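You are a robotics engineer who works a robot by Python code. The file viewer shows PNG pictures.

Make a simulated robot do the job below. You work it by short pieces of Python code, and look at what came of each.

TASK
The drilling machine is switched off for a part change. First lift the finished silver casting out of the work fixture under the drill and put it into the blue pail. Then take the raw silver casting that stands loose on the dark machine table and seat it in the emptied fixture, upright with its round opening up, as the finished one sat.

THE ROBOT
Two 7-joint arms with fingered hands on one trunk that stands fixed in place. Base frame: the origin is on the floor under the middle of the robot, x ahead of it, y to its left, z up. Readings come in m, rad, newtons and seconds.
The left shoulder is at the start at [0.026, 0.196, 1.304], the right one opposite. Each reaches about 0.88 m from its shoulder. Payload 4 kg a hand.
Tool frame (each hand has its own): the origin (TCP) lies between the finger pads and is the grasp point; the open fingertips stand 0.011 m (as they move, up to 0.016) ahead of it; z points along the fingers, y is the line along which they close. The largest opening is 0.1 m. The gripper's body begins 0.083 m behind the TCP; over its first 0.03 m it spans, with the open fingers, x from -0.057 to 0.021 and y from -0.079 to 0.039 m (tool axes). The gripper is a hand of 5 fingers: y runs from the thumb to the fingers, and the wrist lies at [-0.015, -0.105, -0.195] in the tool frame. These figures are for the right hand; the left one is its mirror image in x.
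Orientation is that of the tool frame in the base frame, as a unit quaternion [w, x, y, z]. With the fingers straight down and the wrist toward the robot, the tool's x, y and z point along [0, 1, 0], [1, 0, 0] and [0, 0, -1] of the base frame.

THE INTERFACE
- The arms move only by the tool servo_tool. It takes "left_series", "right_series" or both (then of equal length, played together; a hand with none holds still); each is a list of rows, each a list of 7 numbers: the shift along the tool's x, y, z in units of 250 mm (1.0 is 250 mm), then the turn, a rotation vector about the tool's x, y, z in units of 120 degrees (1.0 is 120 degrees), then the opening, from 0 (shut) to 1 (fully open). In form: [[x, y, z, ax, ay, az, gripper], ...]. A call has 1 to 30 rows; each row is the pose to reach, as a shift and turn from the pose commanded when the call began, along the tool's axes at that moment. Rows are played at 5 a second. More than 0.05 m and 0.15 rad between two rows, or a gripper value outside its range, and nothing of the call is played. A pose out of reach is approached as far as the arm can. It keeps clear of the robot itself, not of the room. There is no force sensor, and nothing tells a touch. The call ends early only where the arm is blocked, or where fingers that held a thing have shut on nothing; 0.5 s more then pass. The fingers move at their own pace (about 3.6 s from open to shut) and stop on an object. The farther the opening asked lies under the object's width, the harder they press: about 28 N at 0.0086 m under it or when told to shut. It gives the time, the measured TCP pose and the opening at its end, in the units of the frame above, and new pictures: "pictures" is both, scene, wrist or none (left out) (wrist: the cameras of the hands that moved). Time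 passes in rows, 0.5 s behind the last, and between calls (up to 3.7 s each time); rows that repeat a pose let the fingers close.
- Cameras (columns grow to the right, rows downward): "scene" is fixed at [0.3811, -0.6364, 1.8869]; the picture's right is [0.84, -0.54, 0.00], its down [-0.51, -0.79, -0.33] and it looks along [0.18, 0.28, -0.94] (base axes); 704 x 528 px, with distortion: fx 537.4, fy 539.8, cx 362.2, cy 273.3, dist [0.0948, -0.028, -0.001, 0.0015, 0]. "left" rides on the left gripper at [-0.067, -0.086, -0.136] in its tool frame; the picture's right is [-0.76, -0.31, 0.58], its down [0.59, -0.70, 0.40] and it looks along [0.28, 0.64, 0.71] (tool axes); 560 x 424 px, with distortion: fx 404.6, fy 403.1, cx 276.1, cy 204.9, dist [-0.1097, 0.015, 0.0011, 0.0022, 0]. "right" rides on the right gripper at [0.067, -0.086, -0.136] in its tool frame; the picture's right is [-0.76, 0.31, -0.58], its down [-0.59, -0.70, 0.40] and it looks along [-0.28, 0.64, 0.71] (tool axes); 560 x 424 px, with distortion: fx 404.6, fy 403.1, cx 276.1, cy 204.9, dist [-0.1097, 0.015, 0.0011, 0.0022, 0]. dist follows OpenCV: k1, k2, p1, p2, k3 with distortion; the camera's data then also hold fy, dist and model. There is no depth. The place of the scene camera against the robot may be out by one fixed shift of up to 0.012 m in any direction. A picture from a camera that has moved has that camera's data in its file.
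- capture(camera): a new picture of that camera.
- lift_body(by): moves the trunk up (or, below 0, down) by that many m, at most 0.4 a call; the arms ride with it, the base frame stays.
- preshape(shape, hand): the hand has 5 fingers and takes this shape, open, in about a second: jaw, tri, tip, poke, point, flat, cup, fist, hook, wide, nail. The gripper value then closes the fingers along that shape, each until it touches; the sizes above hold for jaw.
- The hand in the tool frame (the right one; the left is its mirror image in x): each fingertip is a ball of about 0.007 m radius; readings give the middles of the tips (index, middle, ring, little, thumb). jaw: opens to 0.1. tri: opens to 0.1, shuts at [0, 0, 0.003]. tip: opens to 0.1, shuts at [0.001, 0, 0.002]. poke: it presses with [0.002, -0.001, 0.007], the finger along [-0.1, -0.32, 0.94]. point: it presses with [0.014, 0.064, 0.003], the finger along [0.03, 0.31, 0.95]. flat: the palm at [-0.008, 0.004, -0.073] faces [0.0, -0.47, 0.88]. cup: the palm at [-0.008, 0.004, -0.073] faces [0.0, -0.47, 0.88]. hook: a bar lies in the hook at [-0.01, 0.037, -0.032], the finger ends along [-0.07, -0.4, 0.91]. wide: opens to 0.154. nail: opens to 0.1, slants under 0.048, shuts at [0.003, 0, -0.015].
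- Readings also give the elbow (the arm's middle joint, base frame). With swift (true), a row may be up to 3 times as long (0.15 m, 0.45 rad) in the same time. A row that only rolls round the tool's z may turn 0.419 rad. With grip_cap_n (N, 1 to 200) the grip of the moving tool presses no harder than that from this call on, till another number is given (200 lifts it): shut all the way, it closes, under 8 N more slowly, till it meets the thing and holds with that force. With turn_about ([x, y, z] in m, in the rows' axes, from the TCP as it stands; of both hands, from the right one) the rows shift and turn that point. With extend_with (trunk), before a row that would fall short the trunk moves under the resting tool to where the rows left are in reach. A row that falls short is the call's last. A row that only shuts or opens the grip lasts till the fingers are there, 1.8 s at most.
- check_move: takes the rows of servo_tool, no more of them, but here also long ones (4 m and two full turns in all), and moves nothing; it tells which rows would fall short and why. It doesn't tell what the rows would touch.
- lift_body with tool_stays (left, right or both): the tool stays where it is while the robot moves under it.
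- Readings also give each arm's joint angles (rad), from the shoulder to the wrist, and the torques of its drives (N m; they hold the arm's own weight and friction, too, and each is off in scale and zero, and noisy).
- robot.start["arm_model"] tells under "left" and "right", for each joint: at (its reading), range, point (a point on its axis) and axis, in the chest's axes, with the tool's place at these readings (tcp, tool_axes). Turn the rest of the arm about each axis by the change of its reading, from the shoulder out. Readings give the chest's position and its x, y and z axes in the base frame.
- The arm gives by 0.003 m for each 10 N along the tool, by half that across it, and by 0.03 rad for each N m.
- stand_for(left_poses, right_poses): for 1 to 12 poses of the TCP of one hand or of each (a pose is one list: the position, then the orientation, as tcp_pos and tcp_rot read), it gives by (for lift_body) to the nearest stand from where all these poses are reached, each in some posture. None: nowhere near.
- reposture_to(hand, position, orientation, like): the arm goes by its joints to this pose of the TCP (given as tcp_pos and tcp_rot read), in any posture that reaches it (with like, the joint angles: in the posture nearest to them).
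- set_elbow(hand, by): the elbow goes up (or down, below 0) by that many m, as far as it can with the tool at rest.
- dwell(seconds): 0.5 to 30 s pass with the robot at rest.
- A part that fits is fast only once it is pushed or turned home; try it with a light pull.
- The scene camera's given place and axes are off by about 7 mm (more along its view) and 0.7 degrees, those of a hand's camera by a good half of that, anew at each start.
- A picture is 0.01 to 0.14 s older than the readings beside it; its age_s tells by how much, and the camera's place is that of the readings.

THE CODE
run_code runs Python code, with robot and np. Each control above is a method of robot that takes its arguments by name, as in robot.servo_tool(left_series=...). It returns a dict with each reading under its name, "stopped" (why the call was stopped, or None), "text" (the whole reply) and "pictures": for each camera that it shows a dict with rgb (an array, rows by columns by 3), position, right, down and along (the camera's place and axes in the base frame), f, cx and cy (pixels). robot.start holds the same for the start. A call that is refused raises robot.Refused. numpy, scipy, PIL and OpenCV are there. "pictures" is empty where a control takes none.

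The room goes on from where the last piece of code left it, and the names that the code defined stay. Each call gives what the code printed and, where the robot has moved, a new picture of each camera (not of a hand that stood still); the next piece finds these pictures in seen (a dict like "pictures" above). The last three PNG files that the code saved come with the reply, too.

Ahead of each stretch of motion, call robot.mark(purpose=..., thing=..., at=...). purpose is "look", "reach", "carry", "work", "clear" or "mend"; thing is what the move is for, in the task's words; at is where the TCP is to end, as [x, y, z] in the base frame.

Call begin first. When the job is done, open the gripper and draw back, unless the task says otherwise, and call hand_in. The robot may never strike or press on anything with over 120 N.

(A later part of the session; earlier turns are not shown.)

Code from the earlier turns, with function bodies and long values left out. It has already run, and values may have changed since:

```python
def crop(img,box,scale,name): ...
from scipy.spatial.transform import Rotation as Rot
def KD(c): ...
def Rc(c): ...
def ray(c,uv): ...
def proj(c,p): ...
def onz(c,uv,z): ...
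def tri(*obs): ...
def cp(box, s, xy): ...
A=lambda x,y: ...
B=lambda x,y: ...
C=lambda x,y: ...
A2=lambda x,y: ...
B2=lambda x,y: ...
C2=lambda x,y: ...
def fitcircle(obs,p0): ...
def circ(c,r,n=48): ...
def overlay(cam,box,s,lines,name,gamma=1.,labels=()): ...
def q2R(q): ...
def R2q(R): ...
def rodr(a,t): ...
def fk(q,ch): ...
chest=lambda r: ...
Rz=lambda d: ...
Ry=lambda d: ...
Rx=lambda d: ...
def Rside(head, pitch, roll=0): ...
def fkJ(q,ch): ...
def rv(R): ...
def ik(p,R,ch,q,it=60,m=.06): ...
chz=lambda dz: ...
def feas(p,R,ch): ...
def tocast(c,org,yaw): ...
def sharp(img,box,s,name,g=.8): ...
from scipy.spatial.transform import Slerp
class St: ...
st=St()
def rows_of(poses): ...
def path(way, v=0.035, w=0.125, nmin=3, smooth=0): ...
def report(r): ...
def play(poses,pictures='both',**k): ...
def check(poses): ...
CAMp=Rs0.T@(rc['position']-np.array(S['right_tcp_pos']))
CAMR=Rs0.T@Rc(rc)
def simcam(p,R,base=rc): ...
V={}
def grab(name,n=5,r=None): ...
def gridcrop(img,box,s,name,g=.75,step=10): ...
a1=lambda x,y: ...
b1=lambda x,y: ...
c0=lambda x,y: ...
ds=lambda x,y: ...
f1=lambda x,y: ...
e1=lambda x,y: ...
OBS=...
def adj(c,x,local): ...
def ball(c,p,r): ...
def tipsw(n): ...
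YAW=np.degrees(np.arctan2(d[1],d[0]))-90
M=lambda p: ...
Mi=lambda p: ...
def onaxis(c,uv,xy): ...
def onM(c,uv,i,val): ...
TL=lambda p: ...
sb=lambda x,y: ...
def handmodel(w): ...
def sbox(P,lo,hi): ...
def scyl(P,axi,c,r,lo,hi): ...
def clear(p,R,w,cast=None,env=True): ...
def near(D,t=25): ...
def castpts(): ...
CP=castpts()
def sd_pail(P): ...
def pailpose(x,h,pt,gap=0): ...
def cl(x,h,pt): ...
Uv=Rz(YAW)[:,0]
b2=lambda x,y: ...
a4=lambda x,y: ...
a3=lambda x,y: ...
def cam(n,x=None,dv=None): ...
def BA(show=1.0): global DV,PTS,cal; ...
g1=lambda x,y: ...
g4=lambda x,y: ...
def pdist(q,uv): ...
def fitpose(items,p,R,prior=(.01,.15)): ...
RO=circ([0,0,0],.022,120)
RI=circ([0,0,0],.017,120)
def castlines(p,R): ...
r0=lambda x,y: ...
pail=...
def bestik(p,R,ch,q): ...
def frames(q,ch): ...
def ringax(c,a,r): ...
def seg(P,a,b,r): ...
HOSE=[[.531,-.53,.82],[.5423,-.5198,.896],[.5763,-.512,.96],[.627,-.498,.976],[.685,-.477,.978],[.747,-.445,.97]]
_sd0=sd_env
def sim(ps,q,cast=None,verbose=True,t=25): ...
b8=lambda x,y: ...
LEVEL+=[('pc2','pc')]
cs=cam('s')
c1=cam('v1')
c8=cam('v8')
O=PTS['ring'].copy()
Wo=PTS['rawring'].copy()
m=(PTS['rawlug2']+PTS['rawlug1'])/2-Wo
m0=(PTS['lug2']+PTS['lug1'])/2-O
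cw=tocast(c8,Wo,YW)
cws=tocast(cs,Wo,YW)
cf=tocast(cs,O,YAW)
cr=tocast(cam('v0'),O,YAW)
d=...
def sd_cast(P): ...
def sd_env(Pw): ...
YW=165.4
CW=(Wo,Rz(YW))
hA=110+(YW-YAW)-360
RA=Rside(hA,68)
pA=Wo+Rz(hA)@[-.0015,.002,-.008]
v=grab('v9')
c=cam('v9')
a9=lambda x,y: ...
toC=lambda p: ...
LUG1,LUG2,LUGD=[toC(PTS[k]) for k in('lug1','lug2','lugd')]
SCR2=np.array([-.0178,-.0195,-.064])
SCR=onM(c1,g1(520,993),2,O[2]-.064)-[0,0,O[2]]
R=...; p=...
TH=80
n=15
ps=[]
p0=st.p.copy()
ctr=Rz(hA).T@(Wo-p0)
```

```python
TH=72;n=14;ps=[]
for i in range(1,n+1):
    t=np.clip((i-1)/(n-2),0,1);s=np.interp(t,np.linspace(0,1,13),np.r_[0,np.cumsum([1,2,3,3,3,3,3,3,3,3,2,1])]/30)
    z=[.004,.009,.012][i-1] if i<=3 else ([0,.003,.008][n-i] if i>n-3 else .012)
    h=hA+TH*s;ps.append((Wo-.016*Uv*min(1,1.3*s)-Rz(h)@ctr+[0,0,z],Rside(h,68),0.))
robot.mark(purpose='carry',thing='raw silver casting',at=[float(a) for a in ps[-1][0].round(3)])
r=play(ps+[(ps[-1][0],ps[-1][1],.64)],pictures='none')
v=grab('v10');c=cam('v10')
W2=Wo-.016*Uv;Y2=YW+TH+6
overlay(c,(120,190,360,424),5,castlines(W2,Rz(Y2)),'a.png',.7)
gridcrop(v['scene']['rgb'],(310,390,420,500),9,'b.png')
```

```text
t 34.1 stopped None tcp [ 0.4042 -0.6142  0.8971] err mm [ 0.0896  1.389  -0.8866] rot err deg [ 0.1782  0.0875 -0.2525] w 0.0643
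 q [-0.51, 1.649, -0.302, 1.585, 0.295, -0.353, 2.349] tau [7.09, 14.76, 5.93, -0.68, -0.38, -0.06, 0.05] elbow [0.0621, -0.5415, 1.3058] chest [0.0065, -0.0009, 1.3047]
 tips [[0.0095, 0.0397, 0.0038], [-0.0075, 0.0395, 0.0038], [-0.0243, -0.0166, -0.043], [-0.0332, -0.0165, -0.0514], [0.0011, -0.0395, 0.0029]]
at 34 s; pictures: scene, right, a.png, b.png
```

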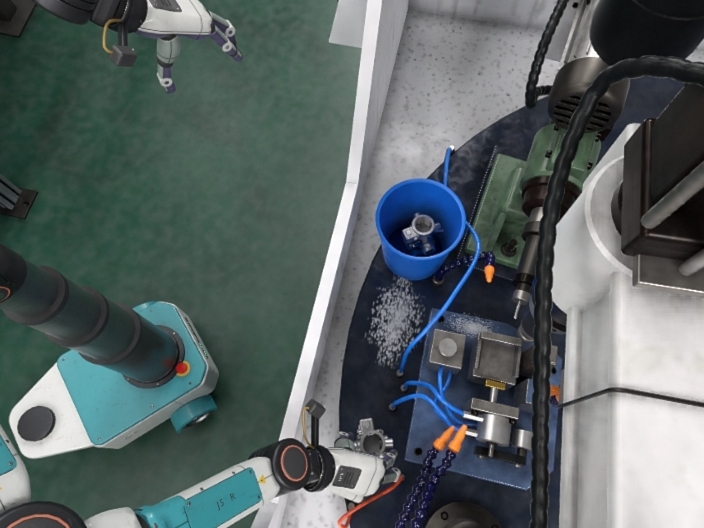

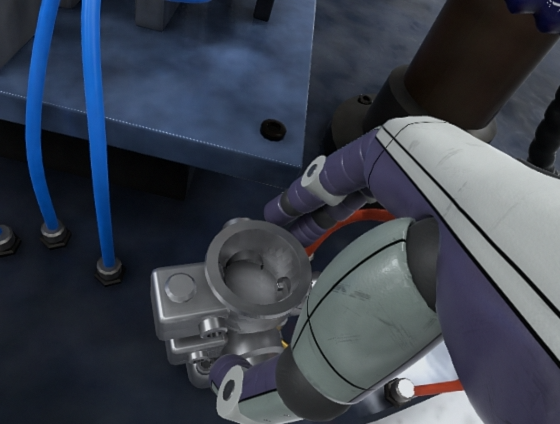

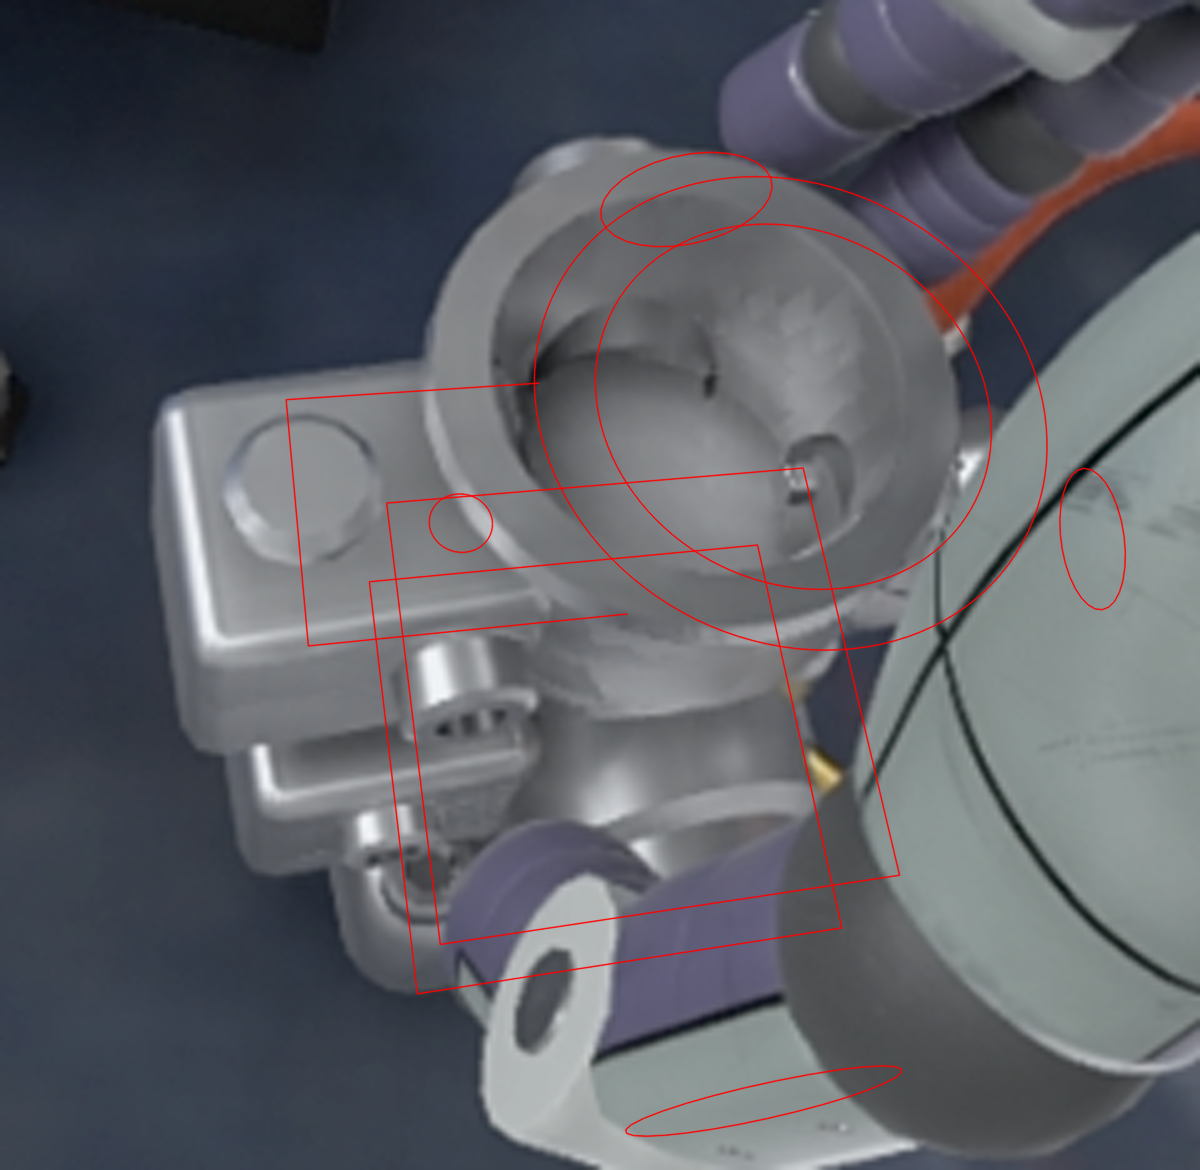

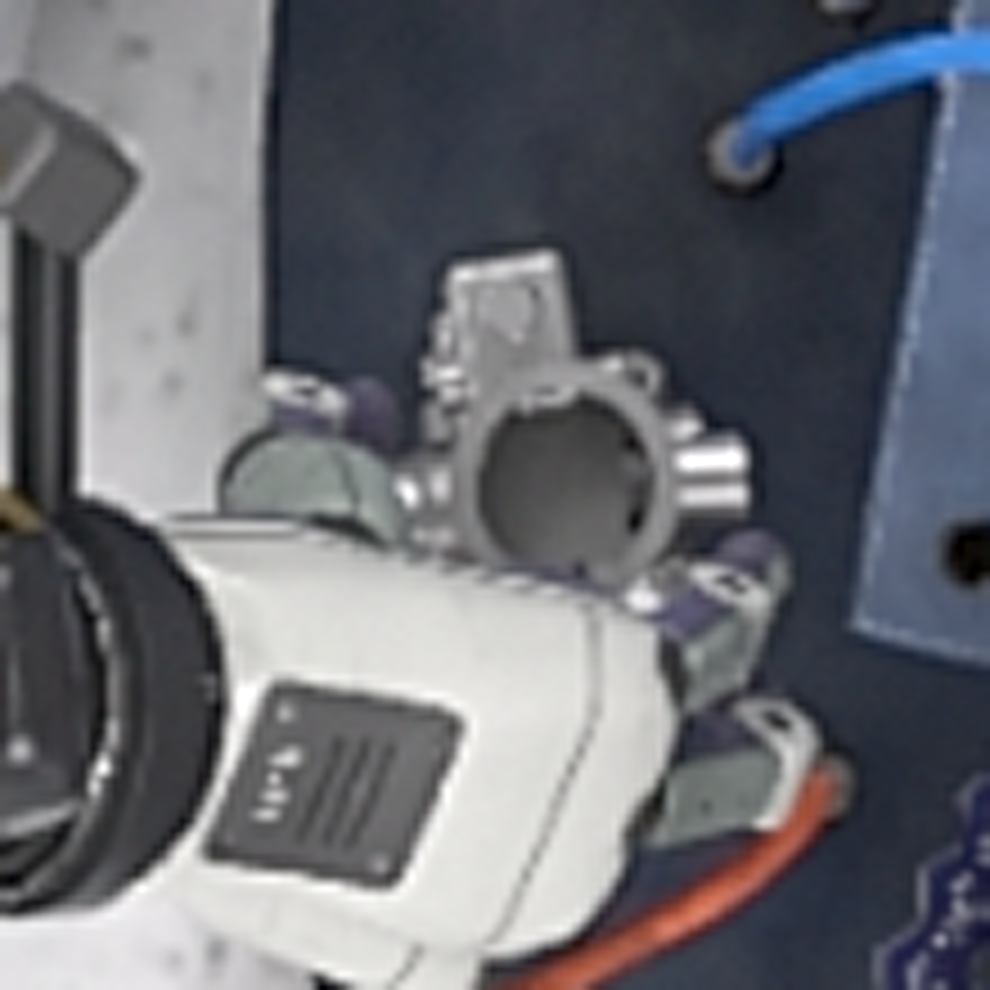

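```python
s10=lambda x,y:cp((310,390),9,(x,y))
p,R=fitpose([(c,RO,[a9(430,350),a9(745,626),a9(955,420),a9(670,148),a9(520,190),a9(540,555)]),(c,RI,[a9(492,340),a9(660,193),a9(740,570)]),(c,LUGD,a9(305,478)),(c,LUG1,a9(215,650)),(c,LUG2,a9(170,403)),(cs,np.zeros(3),s10(564,485)),(cs,LUGD,s10(506,310)),(cs,LUG1,s10(452,270)),(cs,LUG2,s10(555,254))],W2,Rz(Y2),(np.array([.01,.01,.001]),np.array([.001,.001,.2])))
W2=p;Y2=np.degrees(np.arctan2(R[1,0],R[0,0]));print(W2,Y2,Y2-YAW)
C2_=(W2,Rz(Y2))
hB=2+Y2-YAW;RB=Rside(hB,55);pB=W2+Rz(hB)@[-.003,.002,-.010];h0=hA+TH
n=20;ps=[];p0=st.p.copy()
vel=np.array([0,1,2]+[3]*12+[2.5,2,1,0,0]);ss=np.cumsum(vel)/vel.sum()
zz=[.005,.014,.021]+[.024]*13+[.021,.014,.005,0]
for s,z in zip(ss,zz): ps.append((p0+(pB-p0)*s+[0,0,z],Rside(h0+(hB-h0)*s,68-13*s),.64))
print(max(np.linalg.norm(rv(a[1].T@b[1])) for a,b in zip(ps,ps[1:])))
q=sim(ps,np.array(st.last['right_joint angles']),C2_,t=20);check(ps)
print(near(clear(pB-Rz(hB)@[0,.002,0],RB,.039,C2_),12))
```

```text
res [ 0.1  0.4 -0.1 -0.   0.  -1.3  0.4  0.6  1.5 -0.2  0.6 -0.   0.1  1.8 -0.1  0.  -2.1  0.6 -1.7 -0.1 -0.6  0.  -1. ]
[ 0.4123 -0.6101  0.9075] -112.7586061798916 -67.46406761763205
0.11650339485438085
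[ 0.404 -0.616  0.903] [-0.47  1.68 -0.36  1.6   0.26 -0.34  2.41] e0.000 arm wall 0.068 {'plate': (12.7, 'idx'), 'tube': (8.7, 'idx'), 'lug': (10.8, 'th'), 'small': (15.1, 'idx'), 'boss': (14.9, 'mid')}
[ 0.404 -0.615  0.912] [-0.43  1.72 -0.41  1.63  0.26 -0.37  2.48] e0.000 arm wall 0.077 {'plate': (14.3, 'idx'), 'tube': (9.6, 'th'), 'lug': (13.7, 'th'), 'boss': (18.7, 'mid')}
[ 0.405 -0.615  0.919] [-0.41  1.74 -0.43  1.67  0.29 -0.45  2.53] e0.000 arm wall 0.083 {'plate': (16.9, 'idx'), 'tube': (11.1, 'th'), 'lug': (15.4, 'th')}
[ 0.405 -0.614  0.922] [-0.41  1.73 -0.39  1.7   0.35 -0.56  2.56] e0.000 arm wall 0.084 {'plate': (19.1, 'idx'), 'tube': (12.0, 'th'), 'lug': (15.1, 'th')}
[ 0.406 -0.614  0.922] [-0.42  1.68 -0.33  1.73  0.4  -0.69  2.56] e0.000 arm wall 0.083 {'tube': (11.5, 'th'), 'lug': (12.9, 'th')}
[ 0.406 -0.613  0.922] [-0.42  1.6  -0.25  1.74  0.44 -0.83  2.53] e0.000 arm wall 0.081 {'tube': (11.2, 'th'), 'lug': (9.8, 'th'), 'boss': (18.7, 'mid')}
[ 0.407 -0.613  0.922] [-0.36  1.48 -0.19  1.75  0.44 -0.99  2.48] e0.000 arm wall 0.08 {'tube': (11.1, 'th'), 'lug': (7.0, 'th'), 'boss': (17.2, 'mid')}
[ 0.408 -0.612  0.922] [-0.26  1.38 -0.19  1.75  0.42 -1.14  2.47] e0.000 arm wall 0.078 {'tube': (11.1, 'th'), 'lug': (5.3, 'th'), 'boss': (16.1, 'mid')}
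[ 0.408 -0.611  0.922] [-0.16  1.3  -0.21  1.74  0.39 -1.28  2.48] e0.000 arm wall 0.077 {'tube': (11.2, 'th'), 'lug': (5.0, 'th'), 'boss': (15.5, 'mid')}
[ 0.409 -0.611  0.922] [-0.08  1.23 -0.24  1.73  0.35 -1.4   2.51] e0.000 arm wall 0.075 {'tube': (11.4, 'th'), 'lug': (5.0, 'th'), 'boss': (15.3, 'mid')}
[ 0.409 -0.61   0.922] [ 0.    1.16 -0.26  1.7   0.32 -1.51  2.55] e0.000 arm wall 0.073 {'tube': (11.8, 'th'), 'lug': (5.1, 'th'), 'boss': (15.7, 'mid')}
[ 0.41  -0.609  0.922] [ 0.08  1.1  -0.28  1.67  0.28 -1.61  2.59] e0.000 arm wall 0.072 {'tube': (12.0, 'mid'), 'lug': (6.2, 'th'), 'boss': (16.7, 'mid')}
[ 0.411 -0.609  0.922] [ 0.15  1.04 -0.3   1.62  0.25 -1.71  2.64] e0.000 arm wall 0.07 {'tube': (11.4, 'mid'), 'lug': (8.3, 'th'), 'boss': (18.1, 'mid')}
[ 0.411 -0.608  0.922] [ 0.22  0.99 -0.31  1.57  0.21 -1.79  2.69] e0.000 arm wall 0.068 {'tube': (10.7, 'mid'), 'lug': (11.1, 'th'), 'boss': (19.7, 'mid')}
[ 0.412 -0.608  0.922] [ 0.28  0.93 -0.33  1.51  0.18 -1.86  2.73] e0.000 arm wall 0.067 {'tube': (10.2, 'mid'), 'lug': (14.0, 'th')}
[ 0.412 -0.607  0.922] [ 0.34  0.89 -0.33  1.45  0.15 -1.92  2.78] e0.000 arm wall 0.066 {'tube': (9.7, 'mid'), 'lug': (16.0, 'th')}
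[ 0.413 -0.607  0.919] [ 0.38  0.86 -0.34  1.39  0.13 -1.95  2.81] e0.000 arm wall 0.061 {'tube': (8.7, 'mid'), 'lug': (15.8, 'th')}
[ 0.413 -0.607  0.912] [ 0.4   0.83 -0.35  1.34  0.11 -1.95  2.83] e0.000 arm wall 0.055 {'tube': (8.5, 'mid'), 'lug': (13.2, 'th'), 'boss': (18.0, 'mid')}
[ 0.413 -0.607  0.903] [ 0.4   0.82 -0.35  1.32  0.11 -1.93  2.84] e0.000 arm wall 0.047 {'tube': (6.9, 'idx'), 'lug': (10.7, 'th'), 'boss': (12.4, 'idx'), 'lever': (13.7, 'mid')}
[ 0.413 -0.607  0.898] [ 0.4   0.82 -0.36  1.31  0.1  -1.92  2.85] e0.000 arm wall 0.042 {'tube': (7.1, 'idx'), 'lug': (9.3, 'th'), 'big': (18.1, 'mid'), 'boss': (8.5, 'idx'), 'lever': (11.0, 'mid')}
20 every row is in reach
right fingertips at the last pose, as now bent (base frame): [[0.38, -0.631, 0.899], [0.375, -0.618, 0.889], [0.41, -0.558, 0.919], [0.405, -0.547, 0.92], [0.45, -0.59, 0.895]]
{'tube': (-2.7, 'idx'), 'lug': (-0.1, 'th'), 'small': (11.4, 'th'), 'boss': (4.4, 'idx'), 'lever': (6.7, 'mid')}
at 34 s; pictures: scene
```

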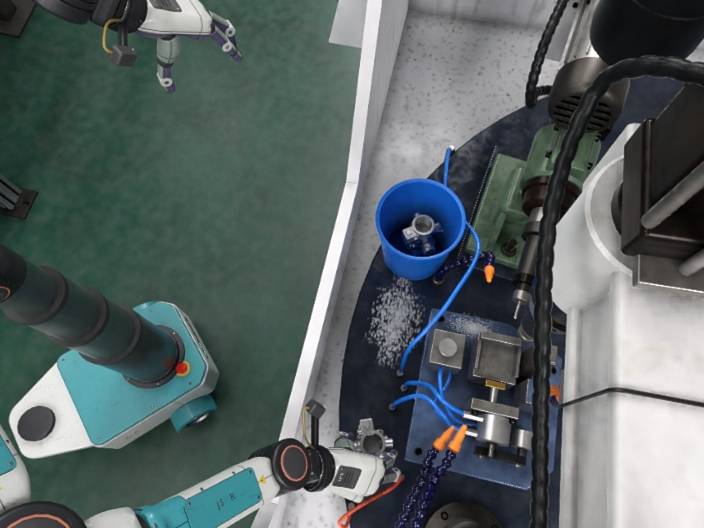

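```python
W2[2]=.907;C2_=(W2,Rz(Y2))
hB=0+Y2-YAW;RB=Rside(hB,57);pB=W2+Rz(hB)@[-.002,.002,-.010]
ps=[];zz=[.006,.016,.024]+[.028]*12+[.027,.023,.014,.005,0]
for s,z in zip(ss,zz): ps.append((p0+(pB-p0)*min(1,1.6*s)+[0,0,z],Rside(h0+(hB-h0)*s,68-11*s),.64))
print([min(a[0] for a in clear(p,R,.064,C2_).values()) for p,R,g in ps])
t=robot.check_move(right_series=rows_of(ps))['text'];print(t)
assert t.startswith('every row')
robot.mark(purpose='reach',thing='raw silver casting',at=[float(a) for a in pB.round(3)])
r=play(ps+[(pB,RB,0.)],pictures='none')
v=grab('v11');c=cam('v11')
overlay(c,(120,190,360,424),5,castlines(*C2_),'a.png',.7)
gridcrop(v['scene']['rgb'],(310,390,420,500),9,'b.png')
```

```text
[8.7, 10.0, 12.9, 15.0, 14.6, 12.2, 10.1, 9.2, 9.0, 9.1, 9.9, 10.4, 10.4, 10.5, 10.6, 10.3, 8.9, 8.3, 7.1, 7.4]
every row is in reach
right fingertips at the last pose, as now bent (base frame): [[0.38, -0.63, 0.898], [0.375, -0.617, 0.889], [0.412, -0.56, 0.92], [0.408, -0.549, 0.922], [0.451, -0.593, 0.894]]
t 41.2 stopped None tcp [ 0.4111 -0.6067  0.8955] err mm [-2.2557  0.779  -1.5   ] rot err deg [-0.1243  0.0938 -0.0222] w 0.0357
 q [0.419, 0.789, -0.323, 1.262, 0.091, -1.937, 2.817] tau [12.36, 11.08, 5.06, 4.09, -0.89, -0.12, 0.08] elbow [0.1509, -0.4329, 1.0856] chest [0.0065, -0.0008, 1.3042]
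 tips [[0.0082, 0.0275, 0.0037], [-0.0077, 0.0223, 0.0035], [-0.0232, -0.0185, -0.0475], [-0.0325, -0.0178, -0.057], [-0.0004, -0.0238, 0.0025]]
at 41 s; pictures: scene, right, a.png, b.png
```

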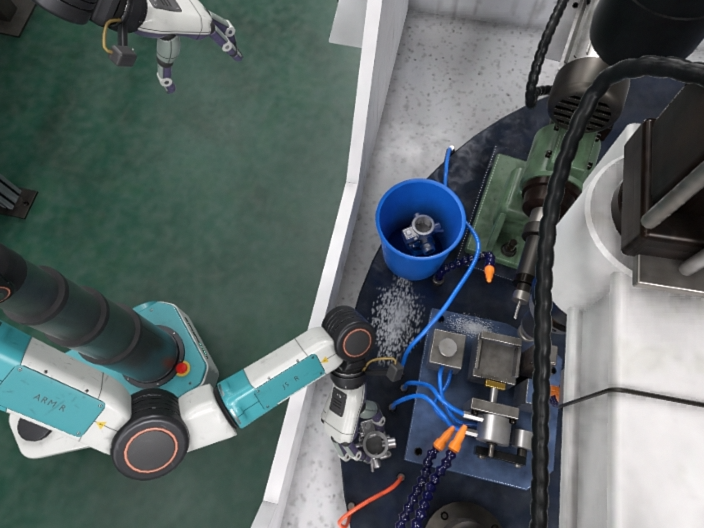

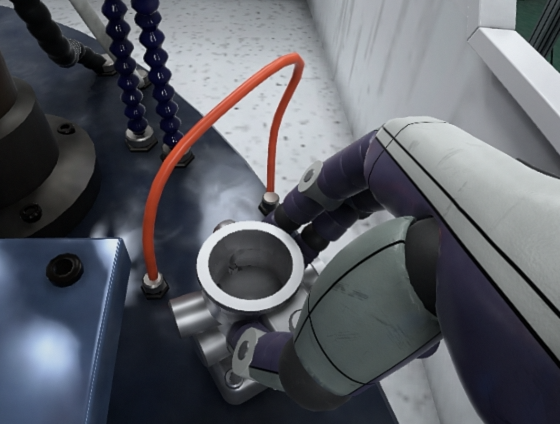

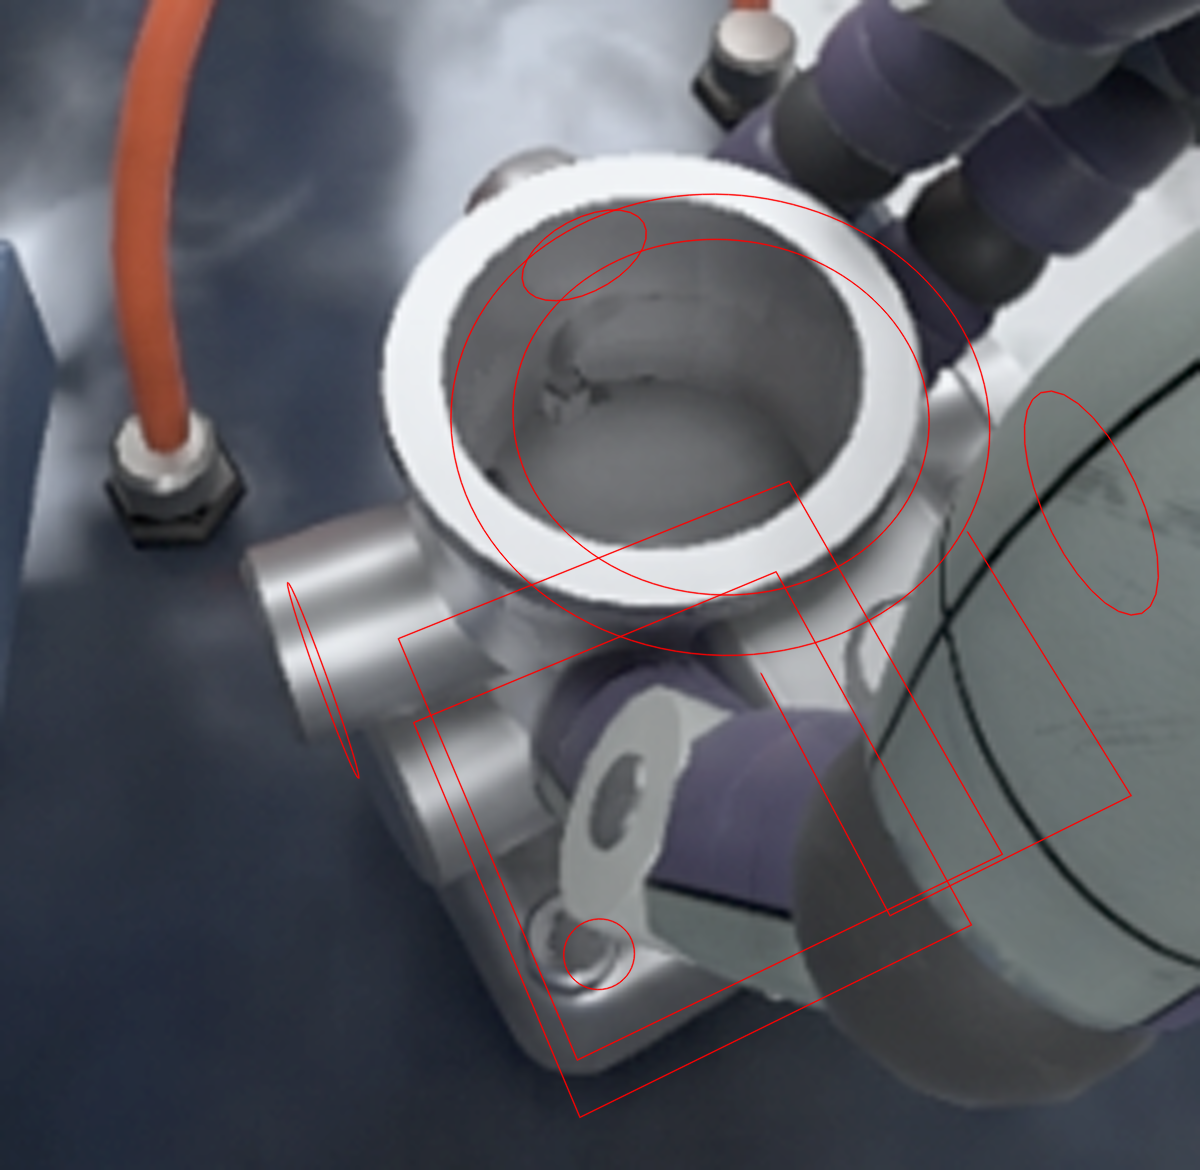

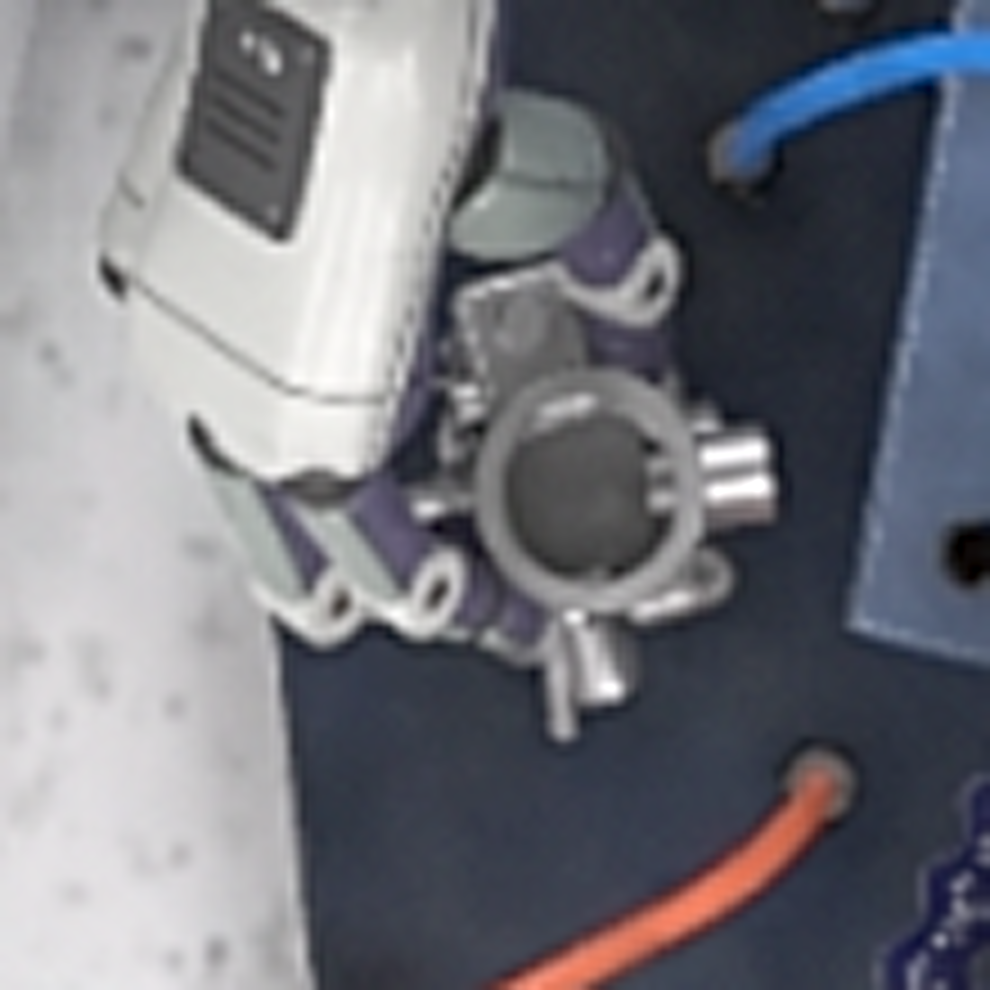

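```python
LEV=np.array([.0412,-.0159,-.0285])
p,R=fitpose([(c,RO,[a9(383,370),a9(660,606),a9(922,380),a9(655,153),a9(500,565),a9(820,556),a9(425,258)]),(c,RI,[a9(443,370),a9(655,198),a9(862,375),a9(655,547),a9(520,508)]),(c,SCR,a9(573,938)),(cs,np.zeros(3),s10(591,490)),(cs,LUGD,s10(521,322)),(cs,LUG1,s10(461,292)),(cs,LEV,s10(564,737))],*C2_)
print('shift in hand axes',Rz(hB).T@(p-W2),'rel tcp',Rz(hB).T@(p-v['tcp']),'rot',Rz(hB).T@np.degrees(rv(R@Rz(Y2).T)))
inh=(v['R'].T@(p-v['tcp']),v['R'].T@R)
def handfor(pc,Rc_):
    R=Rc_@inh[1].T;return pc-R@inh[0],R
def hpr(R):
    a=Rot.from_matrix(R@np.array([[0,0,1],[0,-1,0],[1,0,0.]])).as_euler('ZXY',degrees=True);return a[[0,2,1]].round(1)
pF,RF=handfor(O,Rz(YAW));print(pF,hpr(RF))
sl=Slerp([0,1],Rot.from_matrix([RB,RF]));Rs=lambda t:sl(t).as_matrix()
ps=[(pB+[0,0,.004],RB,0.)]+path([(pB+[0,0,.06],Rs(.06),0),(pB+[.002,.008,.15],Rs(.25),0),([.455,-.585,1.095],Rs(.5),0),([.54,-.565,1.10],Rs(.85),0),(pF-.075*Uv+[0,0,.04],RF,0)],v=.03,w=.11)
q=sim(ps,np.array(st.last['right_joint angles']),t=25)
def castclear(p,R):
    Q=(CP@inh[1].T+inh[0])@R.T+p;D=sd_env(Q);return {k:round(float(d.min())*1000) for k,d in D.items() if d.min()<.035}
for p,R,g in ps: print(castclear(p,R),end=' ')
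check(ps)
```

```text
res [-0.3  0.2 -0.2  0.4 -0.3 -0.1 -0.1  0.1  0.1  0.1  0.2  0.2 -0.  -0.3 -0.2 -0.2  0.1 -0.1 -0.2  0.3 -0.1 -0.6]
shift in hand axes [ 0.0062 -0.0006  0.0025] rel tcp [ 0.0098 -0.0008  0.014 ] rot [0.7002 1.134  4.9823]
[ 0.6532 -0.6121  1.0417] [-5.  55.8 -0.8]
[ 0.413 -0.607  0.901] [ 0.42  0.79 -0.32  1.27  0.1  -1.95  2.81] e0.000 arm wall 0.049 {}
[ 0.413 -0.607  0.906] [ 0.42  0.8  -0.32  1.29  0.1  -1.96  2.8 ] e0.000 arm wall 0.053 {}
[ 0.413 -0.607  0.925] [ 0.47  0.92 -0.48  1.35  0.28 -1.97  2.89] e0.000 arm wall 0.075 {}
[ 0.413 -0.607  0.953] [ 0.56  1.05 -0.66  1.43  0.46 -1.97  2.96] e0.001 arm wall 0.104 {}
[ 0.413 -0.607  0.982] [ 0.61  1.14 -0.74  1.53  0.54 -1.97  2.96] e0.001 arm wall 0.131 {}
[ 0.414 -0.604  1.012] [ 0.7   1.22 -0.83  1.62  0.61 -1.97  2.96] e0.000 arm wall 0.158 {}
[ 0.415 -0.601  1.039] [ 0.75  1.28 -0.87  1.69  0.64 -1.97  2.92] e0.000 arm wall 0.184 {}
[ 0.419 -0.597  1.062] [ 0.77  1.32 -0.86  1.76  0.64 -1.95  2.86] e0.000 arm wall2 0.195 {}
[ 0.435 -0.591  1.083] [ 0.81  1.33 -0.85  1.79  0.62 -1.93  2.76] e0.000 arm wall2 0.199 {}
[ 0.455 -0.585  1.095] [ 0.84  1.32 -0.85  1.79  0.59 -1.88  2.66] e0.000 arm wall2 0.2 {}
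[ 0.474 -0.579  1.097] [ 0.86  1.31 -0.86  1.78  0.57 -1.82  2.58] e0.000 arm wall2 0.2 {}
[ 0.497 -0.573  1.099] [ 0.88  1.29 -0.86  1.76  0.55 -1.74  2.5 ] e0.000 arm wall2 0.199 {}
[ 0.522 -0.568  1.1  ] [ 0.9   1.26 -0.87  1.72  0.53 -1.66  2.41] e0.000 arm chuck 0.199 {}
[ 0.547 -0.564  1.1  ] [ 0.92  1.23 -0.87  1.66  0.51 -1.58  2.32] e0.000 arm chuck 0.188 {}
[ 0.573 -0.561  1.093] [ 0.94  1.18 -0.88  1.58  0.49 -1.5   2.24] e0.000 arm chuck 0.175 {}
[ 0.591 -0.559  1.086] [ 0.96  1.14 -0.89  1.52  0.48 -1.44  2.19] e0.000 arm chuck 0.167 {}
[ 0.6   -0.559  1.082] [ 0.96  1.12 -0.9   1.48  0.47 -1.41  2.17] e0.000 arm chuck 0.163 {}
{'plate': 14, 'hose2': 29} {'plate': 14, 'hose2': 28} {'plate': 14, 'hose2': 29} {'plate': 18, 'hose2': 28} {'plate': 18, 'hose2': 26} {'plate': 30, 'hose2': 25} {'hose2': 35} {} {'hose2': 25} {'hose2': 31} {'hose2': 33} {'hose2': 35} {} {} {'hose2': 29} {'blk': 31, 'clamp': 28, 'fixt': 32, 'hose2': 22} {'blk': 27, 'clamp': 26, 'fixt': 25, 'hose': 34, 'hose2': 21} 17 every row is in reach
right fingertips at the last pose, as now bent (base frame): [[0.607, -0.586, 1.083], [0.594, -0.58, 1.074], [0.556, -0.535, 1.108], [0.544, -0.535, 1.111], [0.603, -0.535, 1.08]]
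at 41 s; pictures: scene
```

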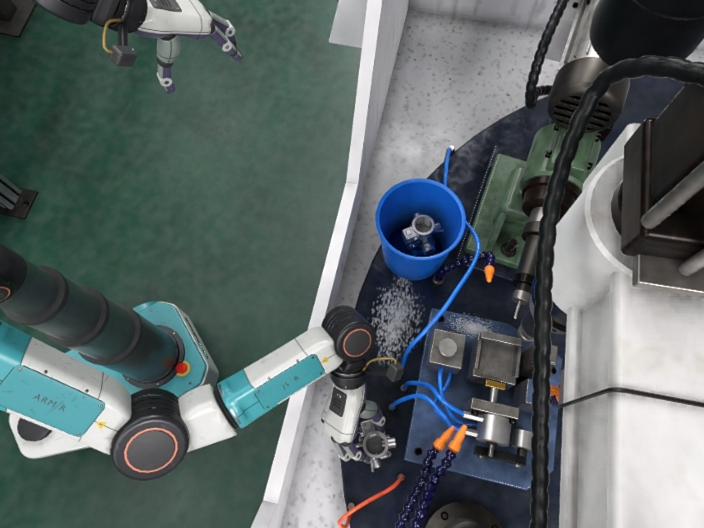

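```python
robot.mark(purpose='carry',thing='raw silver casting',at=[float(a) for a in pF.round(3)])
r=play([(pB+[0,0,.003],RB,0.),(pB+[0,0,.009],Rs(.02),0.),(pB+[0,0,.013],Rs(.04),0.)],pictures='none')
v=grab('v12');c=cam('v12')
overlay(c,(120,190,360,424),5,castlines(v['tcp']+v['R']@inh[0],v['R']@inh[1]),'a.png',.7)
overlay(cam('s:v12'),(310,390,420,500),9,castlines(v['tcp']+v['R']@inh[0],v['R']@inh[1]),'b.png',.7)
```

```text
t 42.2 stopped None tcp [ 0.4135 -0.6062  0.9094] err mm [ 0.1443  1.279  -0.6   ] rot err deg [ 0.2083  0.2323 -0.2978] w 0.0342
 q [0.403, 0.834, -0.339, 1.33, 0.134, -1.951, 2.805] tau [12.6, 11.94, 5.81, 4.75, -1.22, -0.43, 0.1] elbow [0.1419, -0.4422, 1.0922] chest [0.0071, -0.0008, 1.3046]
 tips [[0.0082, 0.0275, 0.0037], [-0.0084, 0.0227, 0.004], [-0.0231, -0.0196, -0.0544], [-0.0324, -0.0169, -0.062], [0.0002, -0.0229, 0.0017]]
at 42 s; pictures: scene, right, a.png, b.png
```

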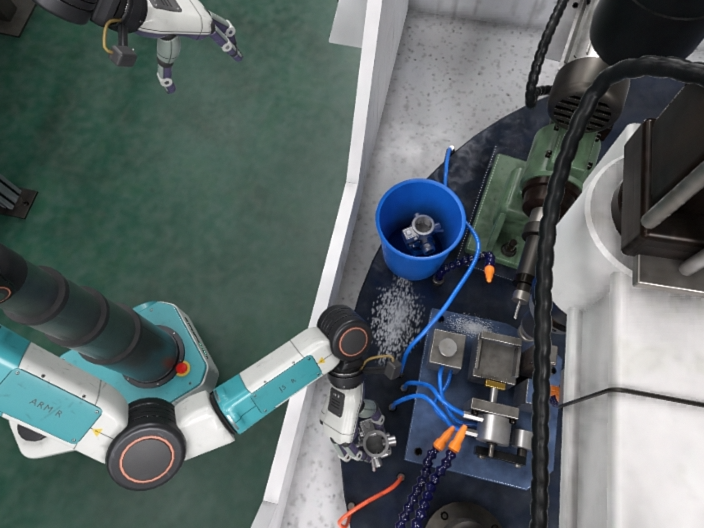

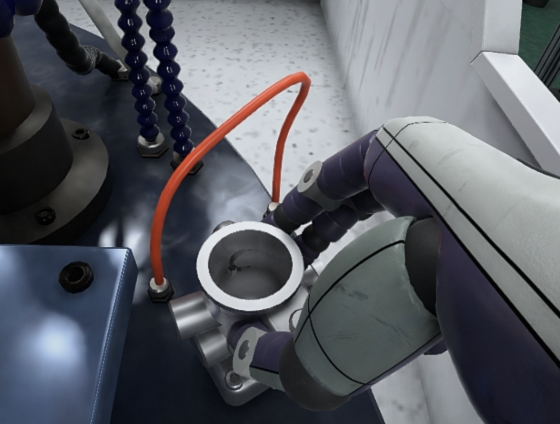

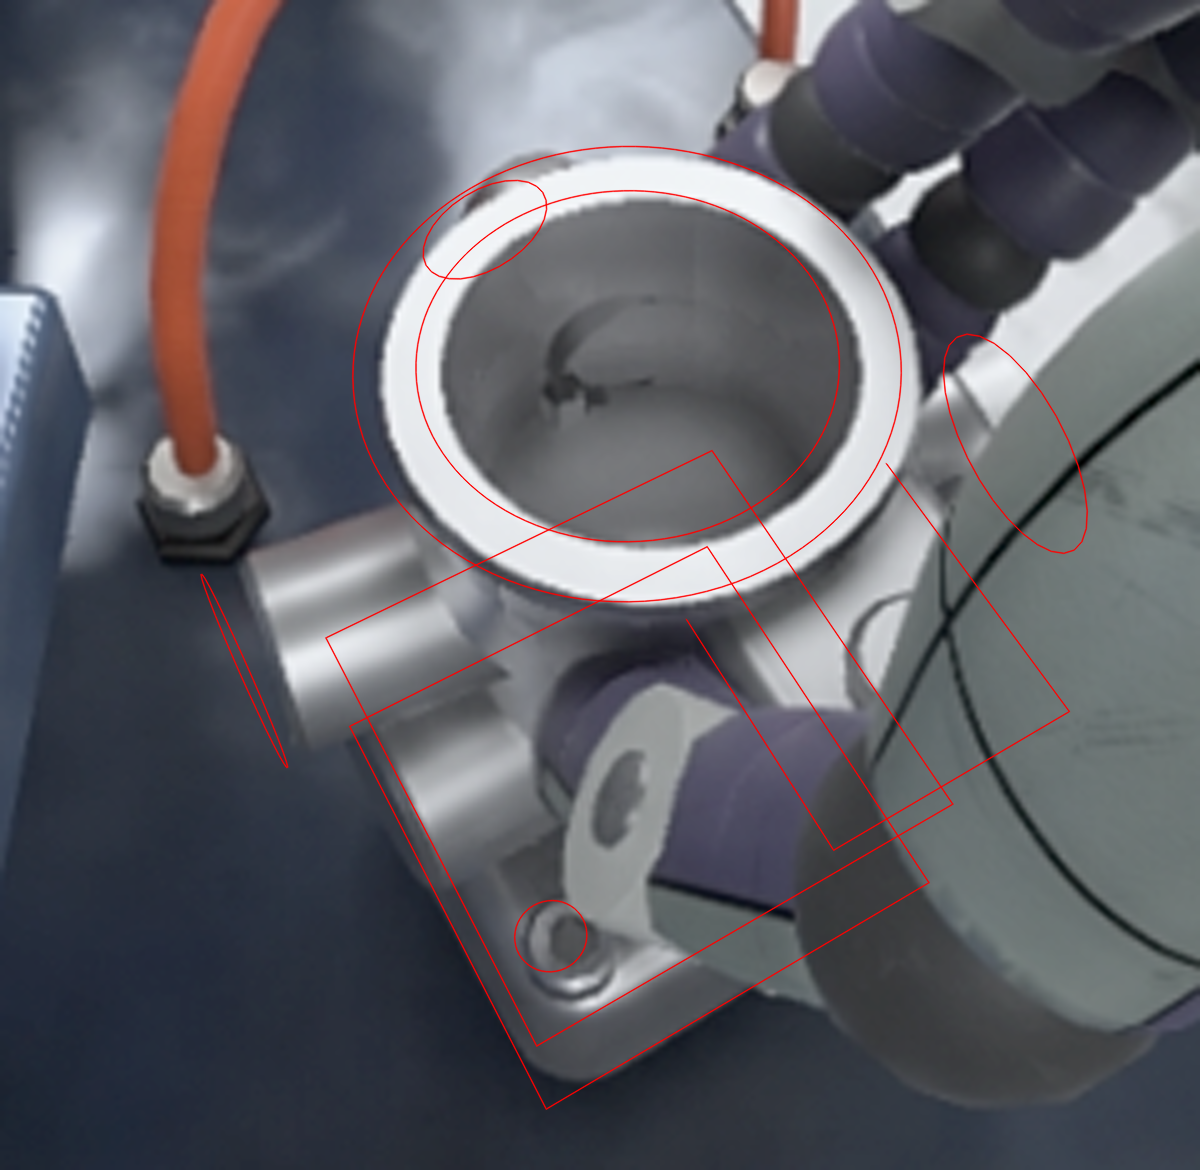

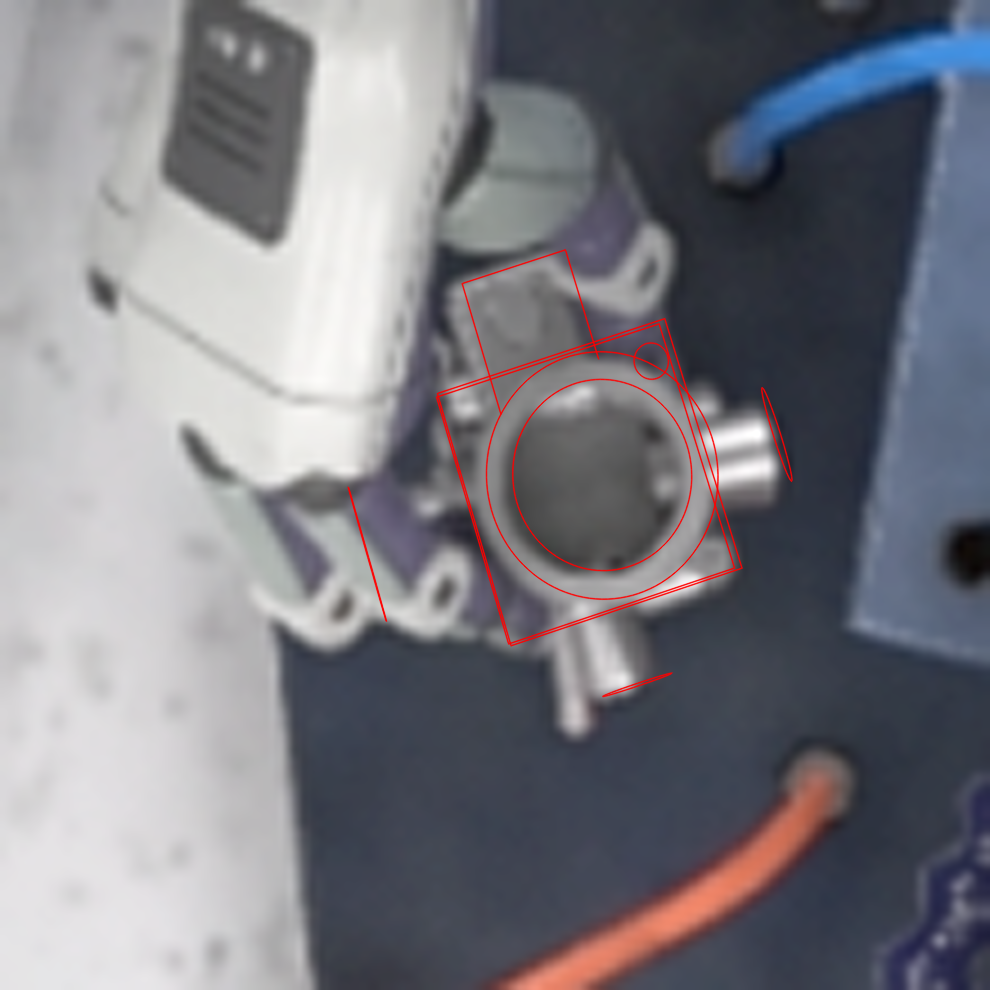

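```python
def tcpof(c):
    R=Rc(c)@CAMR.T;return np.array(c['position'])-R@CAMp,R
for n in V: print(n,(tcpof(V[n]['right'])[0]-V[n]['tcp'])*1000,end='; ')
def grab(name,n=4,r=None):
    r=r or st.last; d={'tips':np.array(r['right_fingertips']),'r':r}
    for cam_ in('scene','right'):
        cs_=[robot.capture(camera=cam_)['pictures'][cam_] for i in range(n if cam_=='right' else 2)]
        c=dict(cs_[-1]); c['rgb']=np.mean([a['rgb'] for a in cs_ if np.allclose(a['position'],c['position'],atol=1e-4)],0).round().astype(np.uint8); d[cam_]=c
    d['tcp'],d['R']=tcpof(d['right']);print('settled err mm',(d['tcp']-st.p)*1000,np.degrees(rv(d['R']@st.R.T)))
    V[name]=d; return d
v=V['v11'];pw,Rw=v['tcp']+v['R']@inh[0],v['R']@inh[1];tp,tR=tcpof(v['right']);inh=(tR.T@(pw-tp),tR.T@Rw)
pF,RF=handfor(O,Rz(YAW));print(pF,hpr(RF))
sl=Slerp([0,1],Rot.from_matrix([RB,RF]))
ps=path([(pB+[0,0,.07],Rs(.18),0),(pB+[.002,.008,.15],Rs(.38),0),([.455,-.585,1.095],Rs(.6),0),([.54,-.565,1.10],Rs(.87),0),(pF-.07*Uv+[0,0,.038],RF,0)],v=.032,w=.11)
print([castclear(p,R) for p,R,g in ps])
t=robot.check_move(right_series=rows_of(ps))['text'];assert t.startswith('every row'),t
r=play(ps,pictures='none')
v=grab('v13');c=cam('v13')
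overlay(c,(120,190,360,424),5,castlines(v['tcp']+v['R']@inh[0],v['R']@inh[1])+[([PTS[k]],(255,255,0)) for k in PTS],'a.png',.7)
gridcrop(c['rgb'],(120,190,360,424),5,'b.png')
gridcrop(v['scene']['rgb'],(420,290,540,400),10,'c.png')
```

```text
v0 [ 0. -0. -0.]; v1 [-2.8776  0.0328 -1.0503]; v2 [-1.5583 -1.0297  0.0487]; v3 [-0.7317  0.1846  0.5311]; v4 [-3.2796 -0.2951  0.3552]; v5 [-2.2297 -0.7729 -0.6487]; v6 [-2.2573 -0.5596 -0.566 ]; v7 [-0.9034 -1.012   1.4194]; v8 [-2.0675  0.7991 -0.3818]; v9 [-2.2991  2.1971 -0.554 ]; v10 [-0.7128  0.4681 -0.5676]; v11 [-0.7116  0.7096  0.3884]; v12 [-2.6695  1.7169 -1.4921]; [ 0.6522 -0.6124  1.042 ] [-5.  55.8 -0.9]
[{'plate': 13, 'hose2': 28}, {'plate': 16, 'hose2': 26}, {'plate': 16, 'hose2': 24}, {'plate': 21, 'hose2': 20}, {'hose2': 32}, {'hose2': 32}, {'hose2': 21}, {'hose2': 31}, {'hose2': 34}, {}, {}, {'hose2': 29}, {'blk': 29, 'clamp': 24, 'fixt': 28, 'hose2': 21}, {'blk': 25, 'clamp': 22, 'fixt': 21, 'hose': 35, 'hose2': 19}]
t 45.4 stopped None tcp [ 0.6034 -0.5634  1.08  ] err mm [ 0.4102 -0.7673 -0.0369] rot err deg [-0.0382 -0.1747 -0.1989] w 0.0341
 q [0.714, 0.948, -0.428, 1.463, 0.26, -1.473, 1.948] tau [16.02, 10.06, 7.1, 4.42, -1.34, 0.72, 0.14] elbow [0.1824, -0.4689, 1.1597] chest [0.0067, -0.0009, 1.3051]
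 tips [[0.0082, 0.0275, 0.0037], [-0.0084, 0.0227, 0.004], [-0.0231, -0.0196, -0.0544], [-0.0324, -0.0169, -0.062], [0.0002, -0.0229, 0.0017]]
settled err mm [-1.1999 -1.3842 -0.6048] [-0.0972 -0.03   -0.0364]
at 45 s; pictures: scene, right, a.png, b.png, c.png
```

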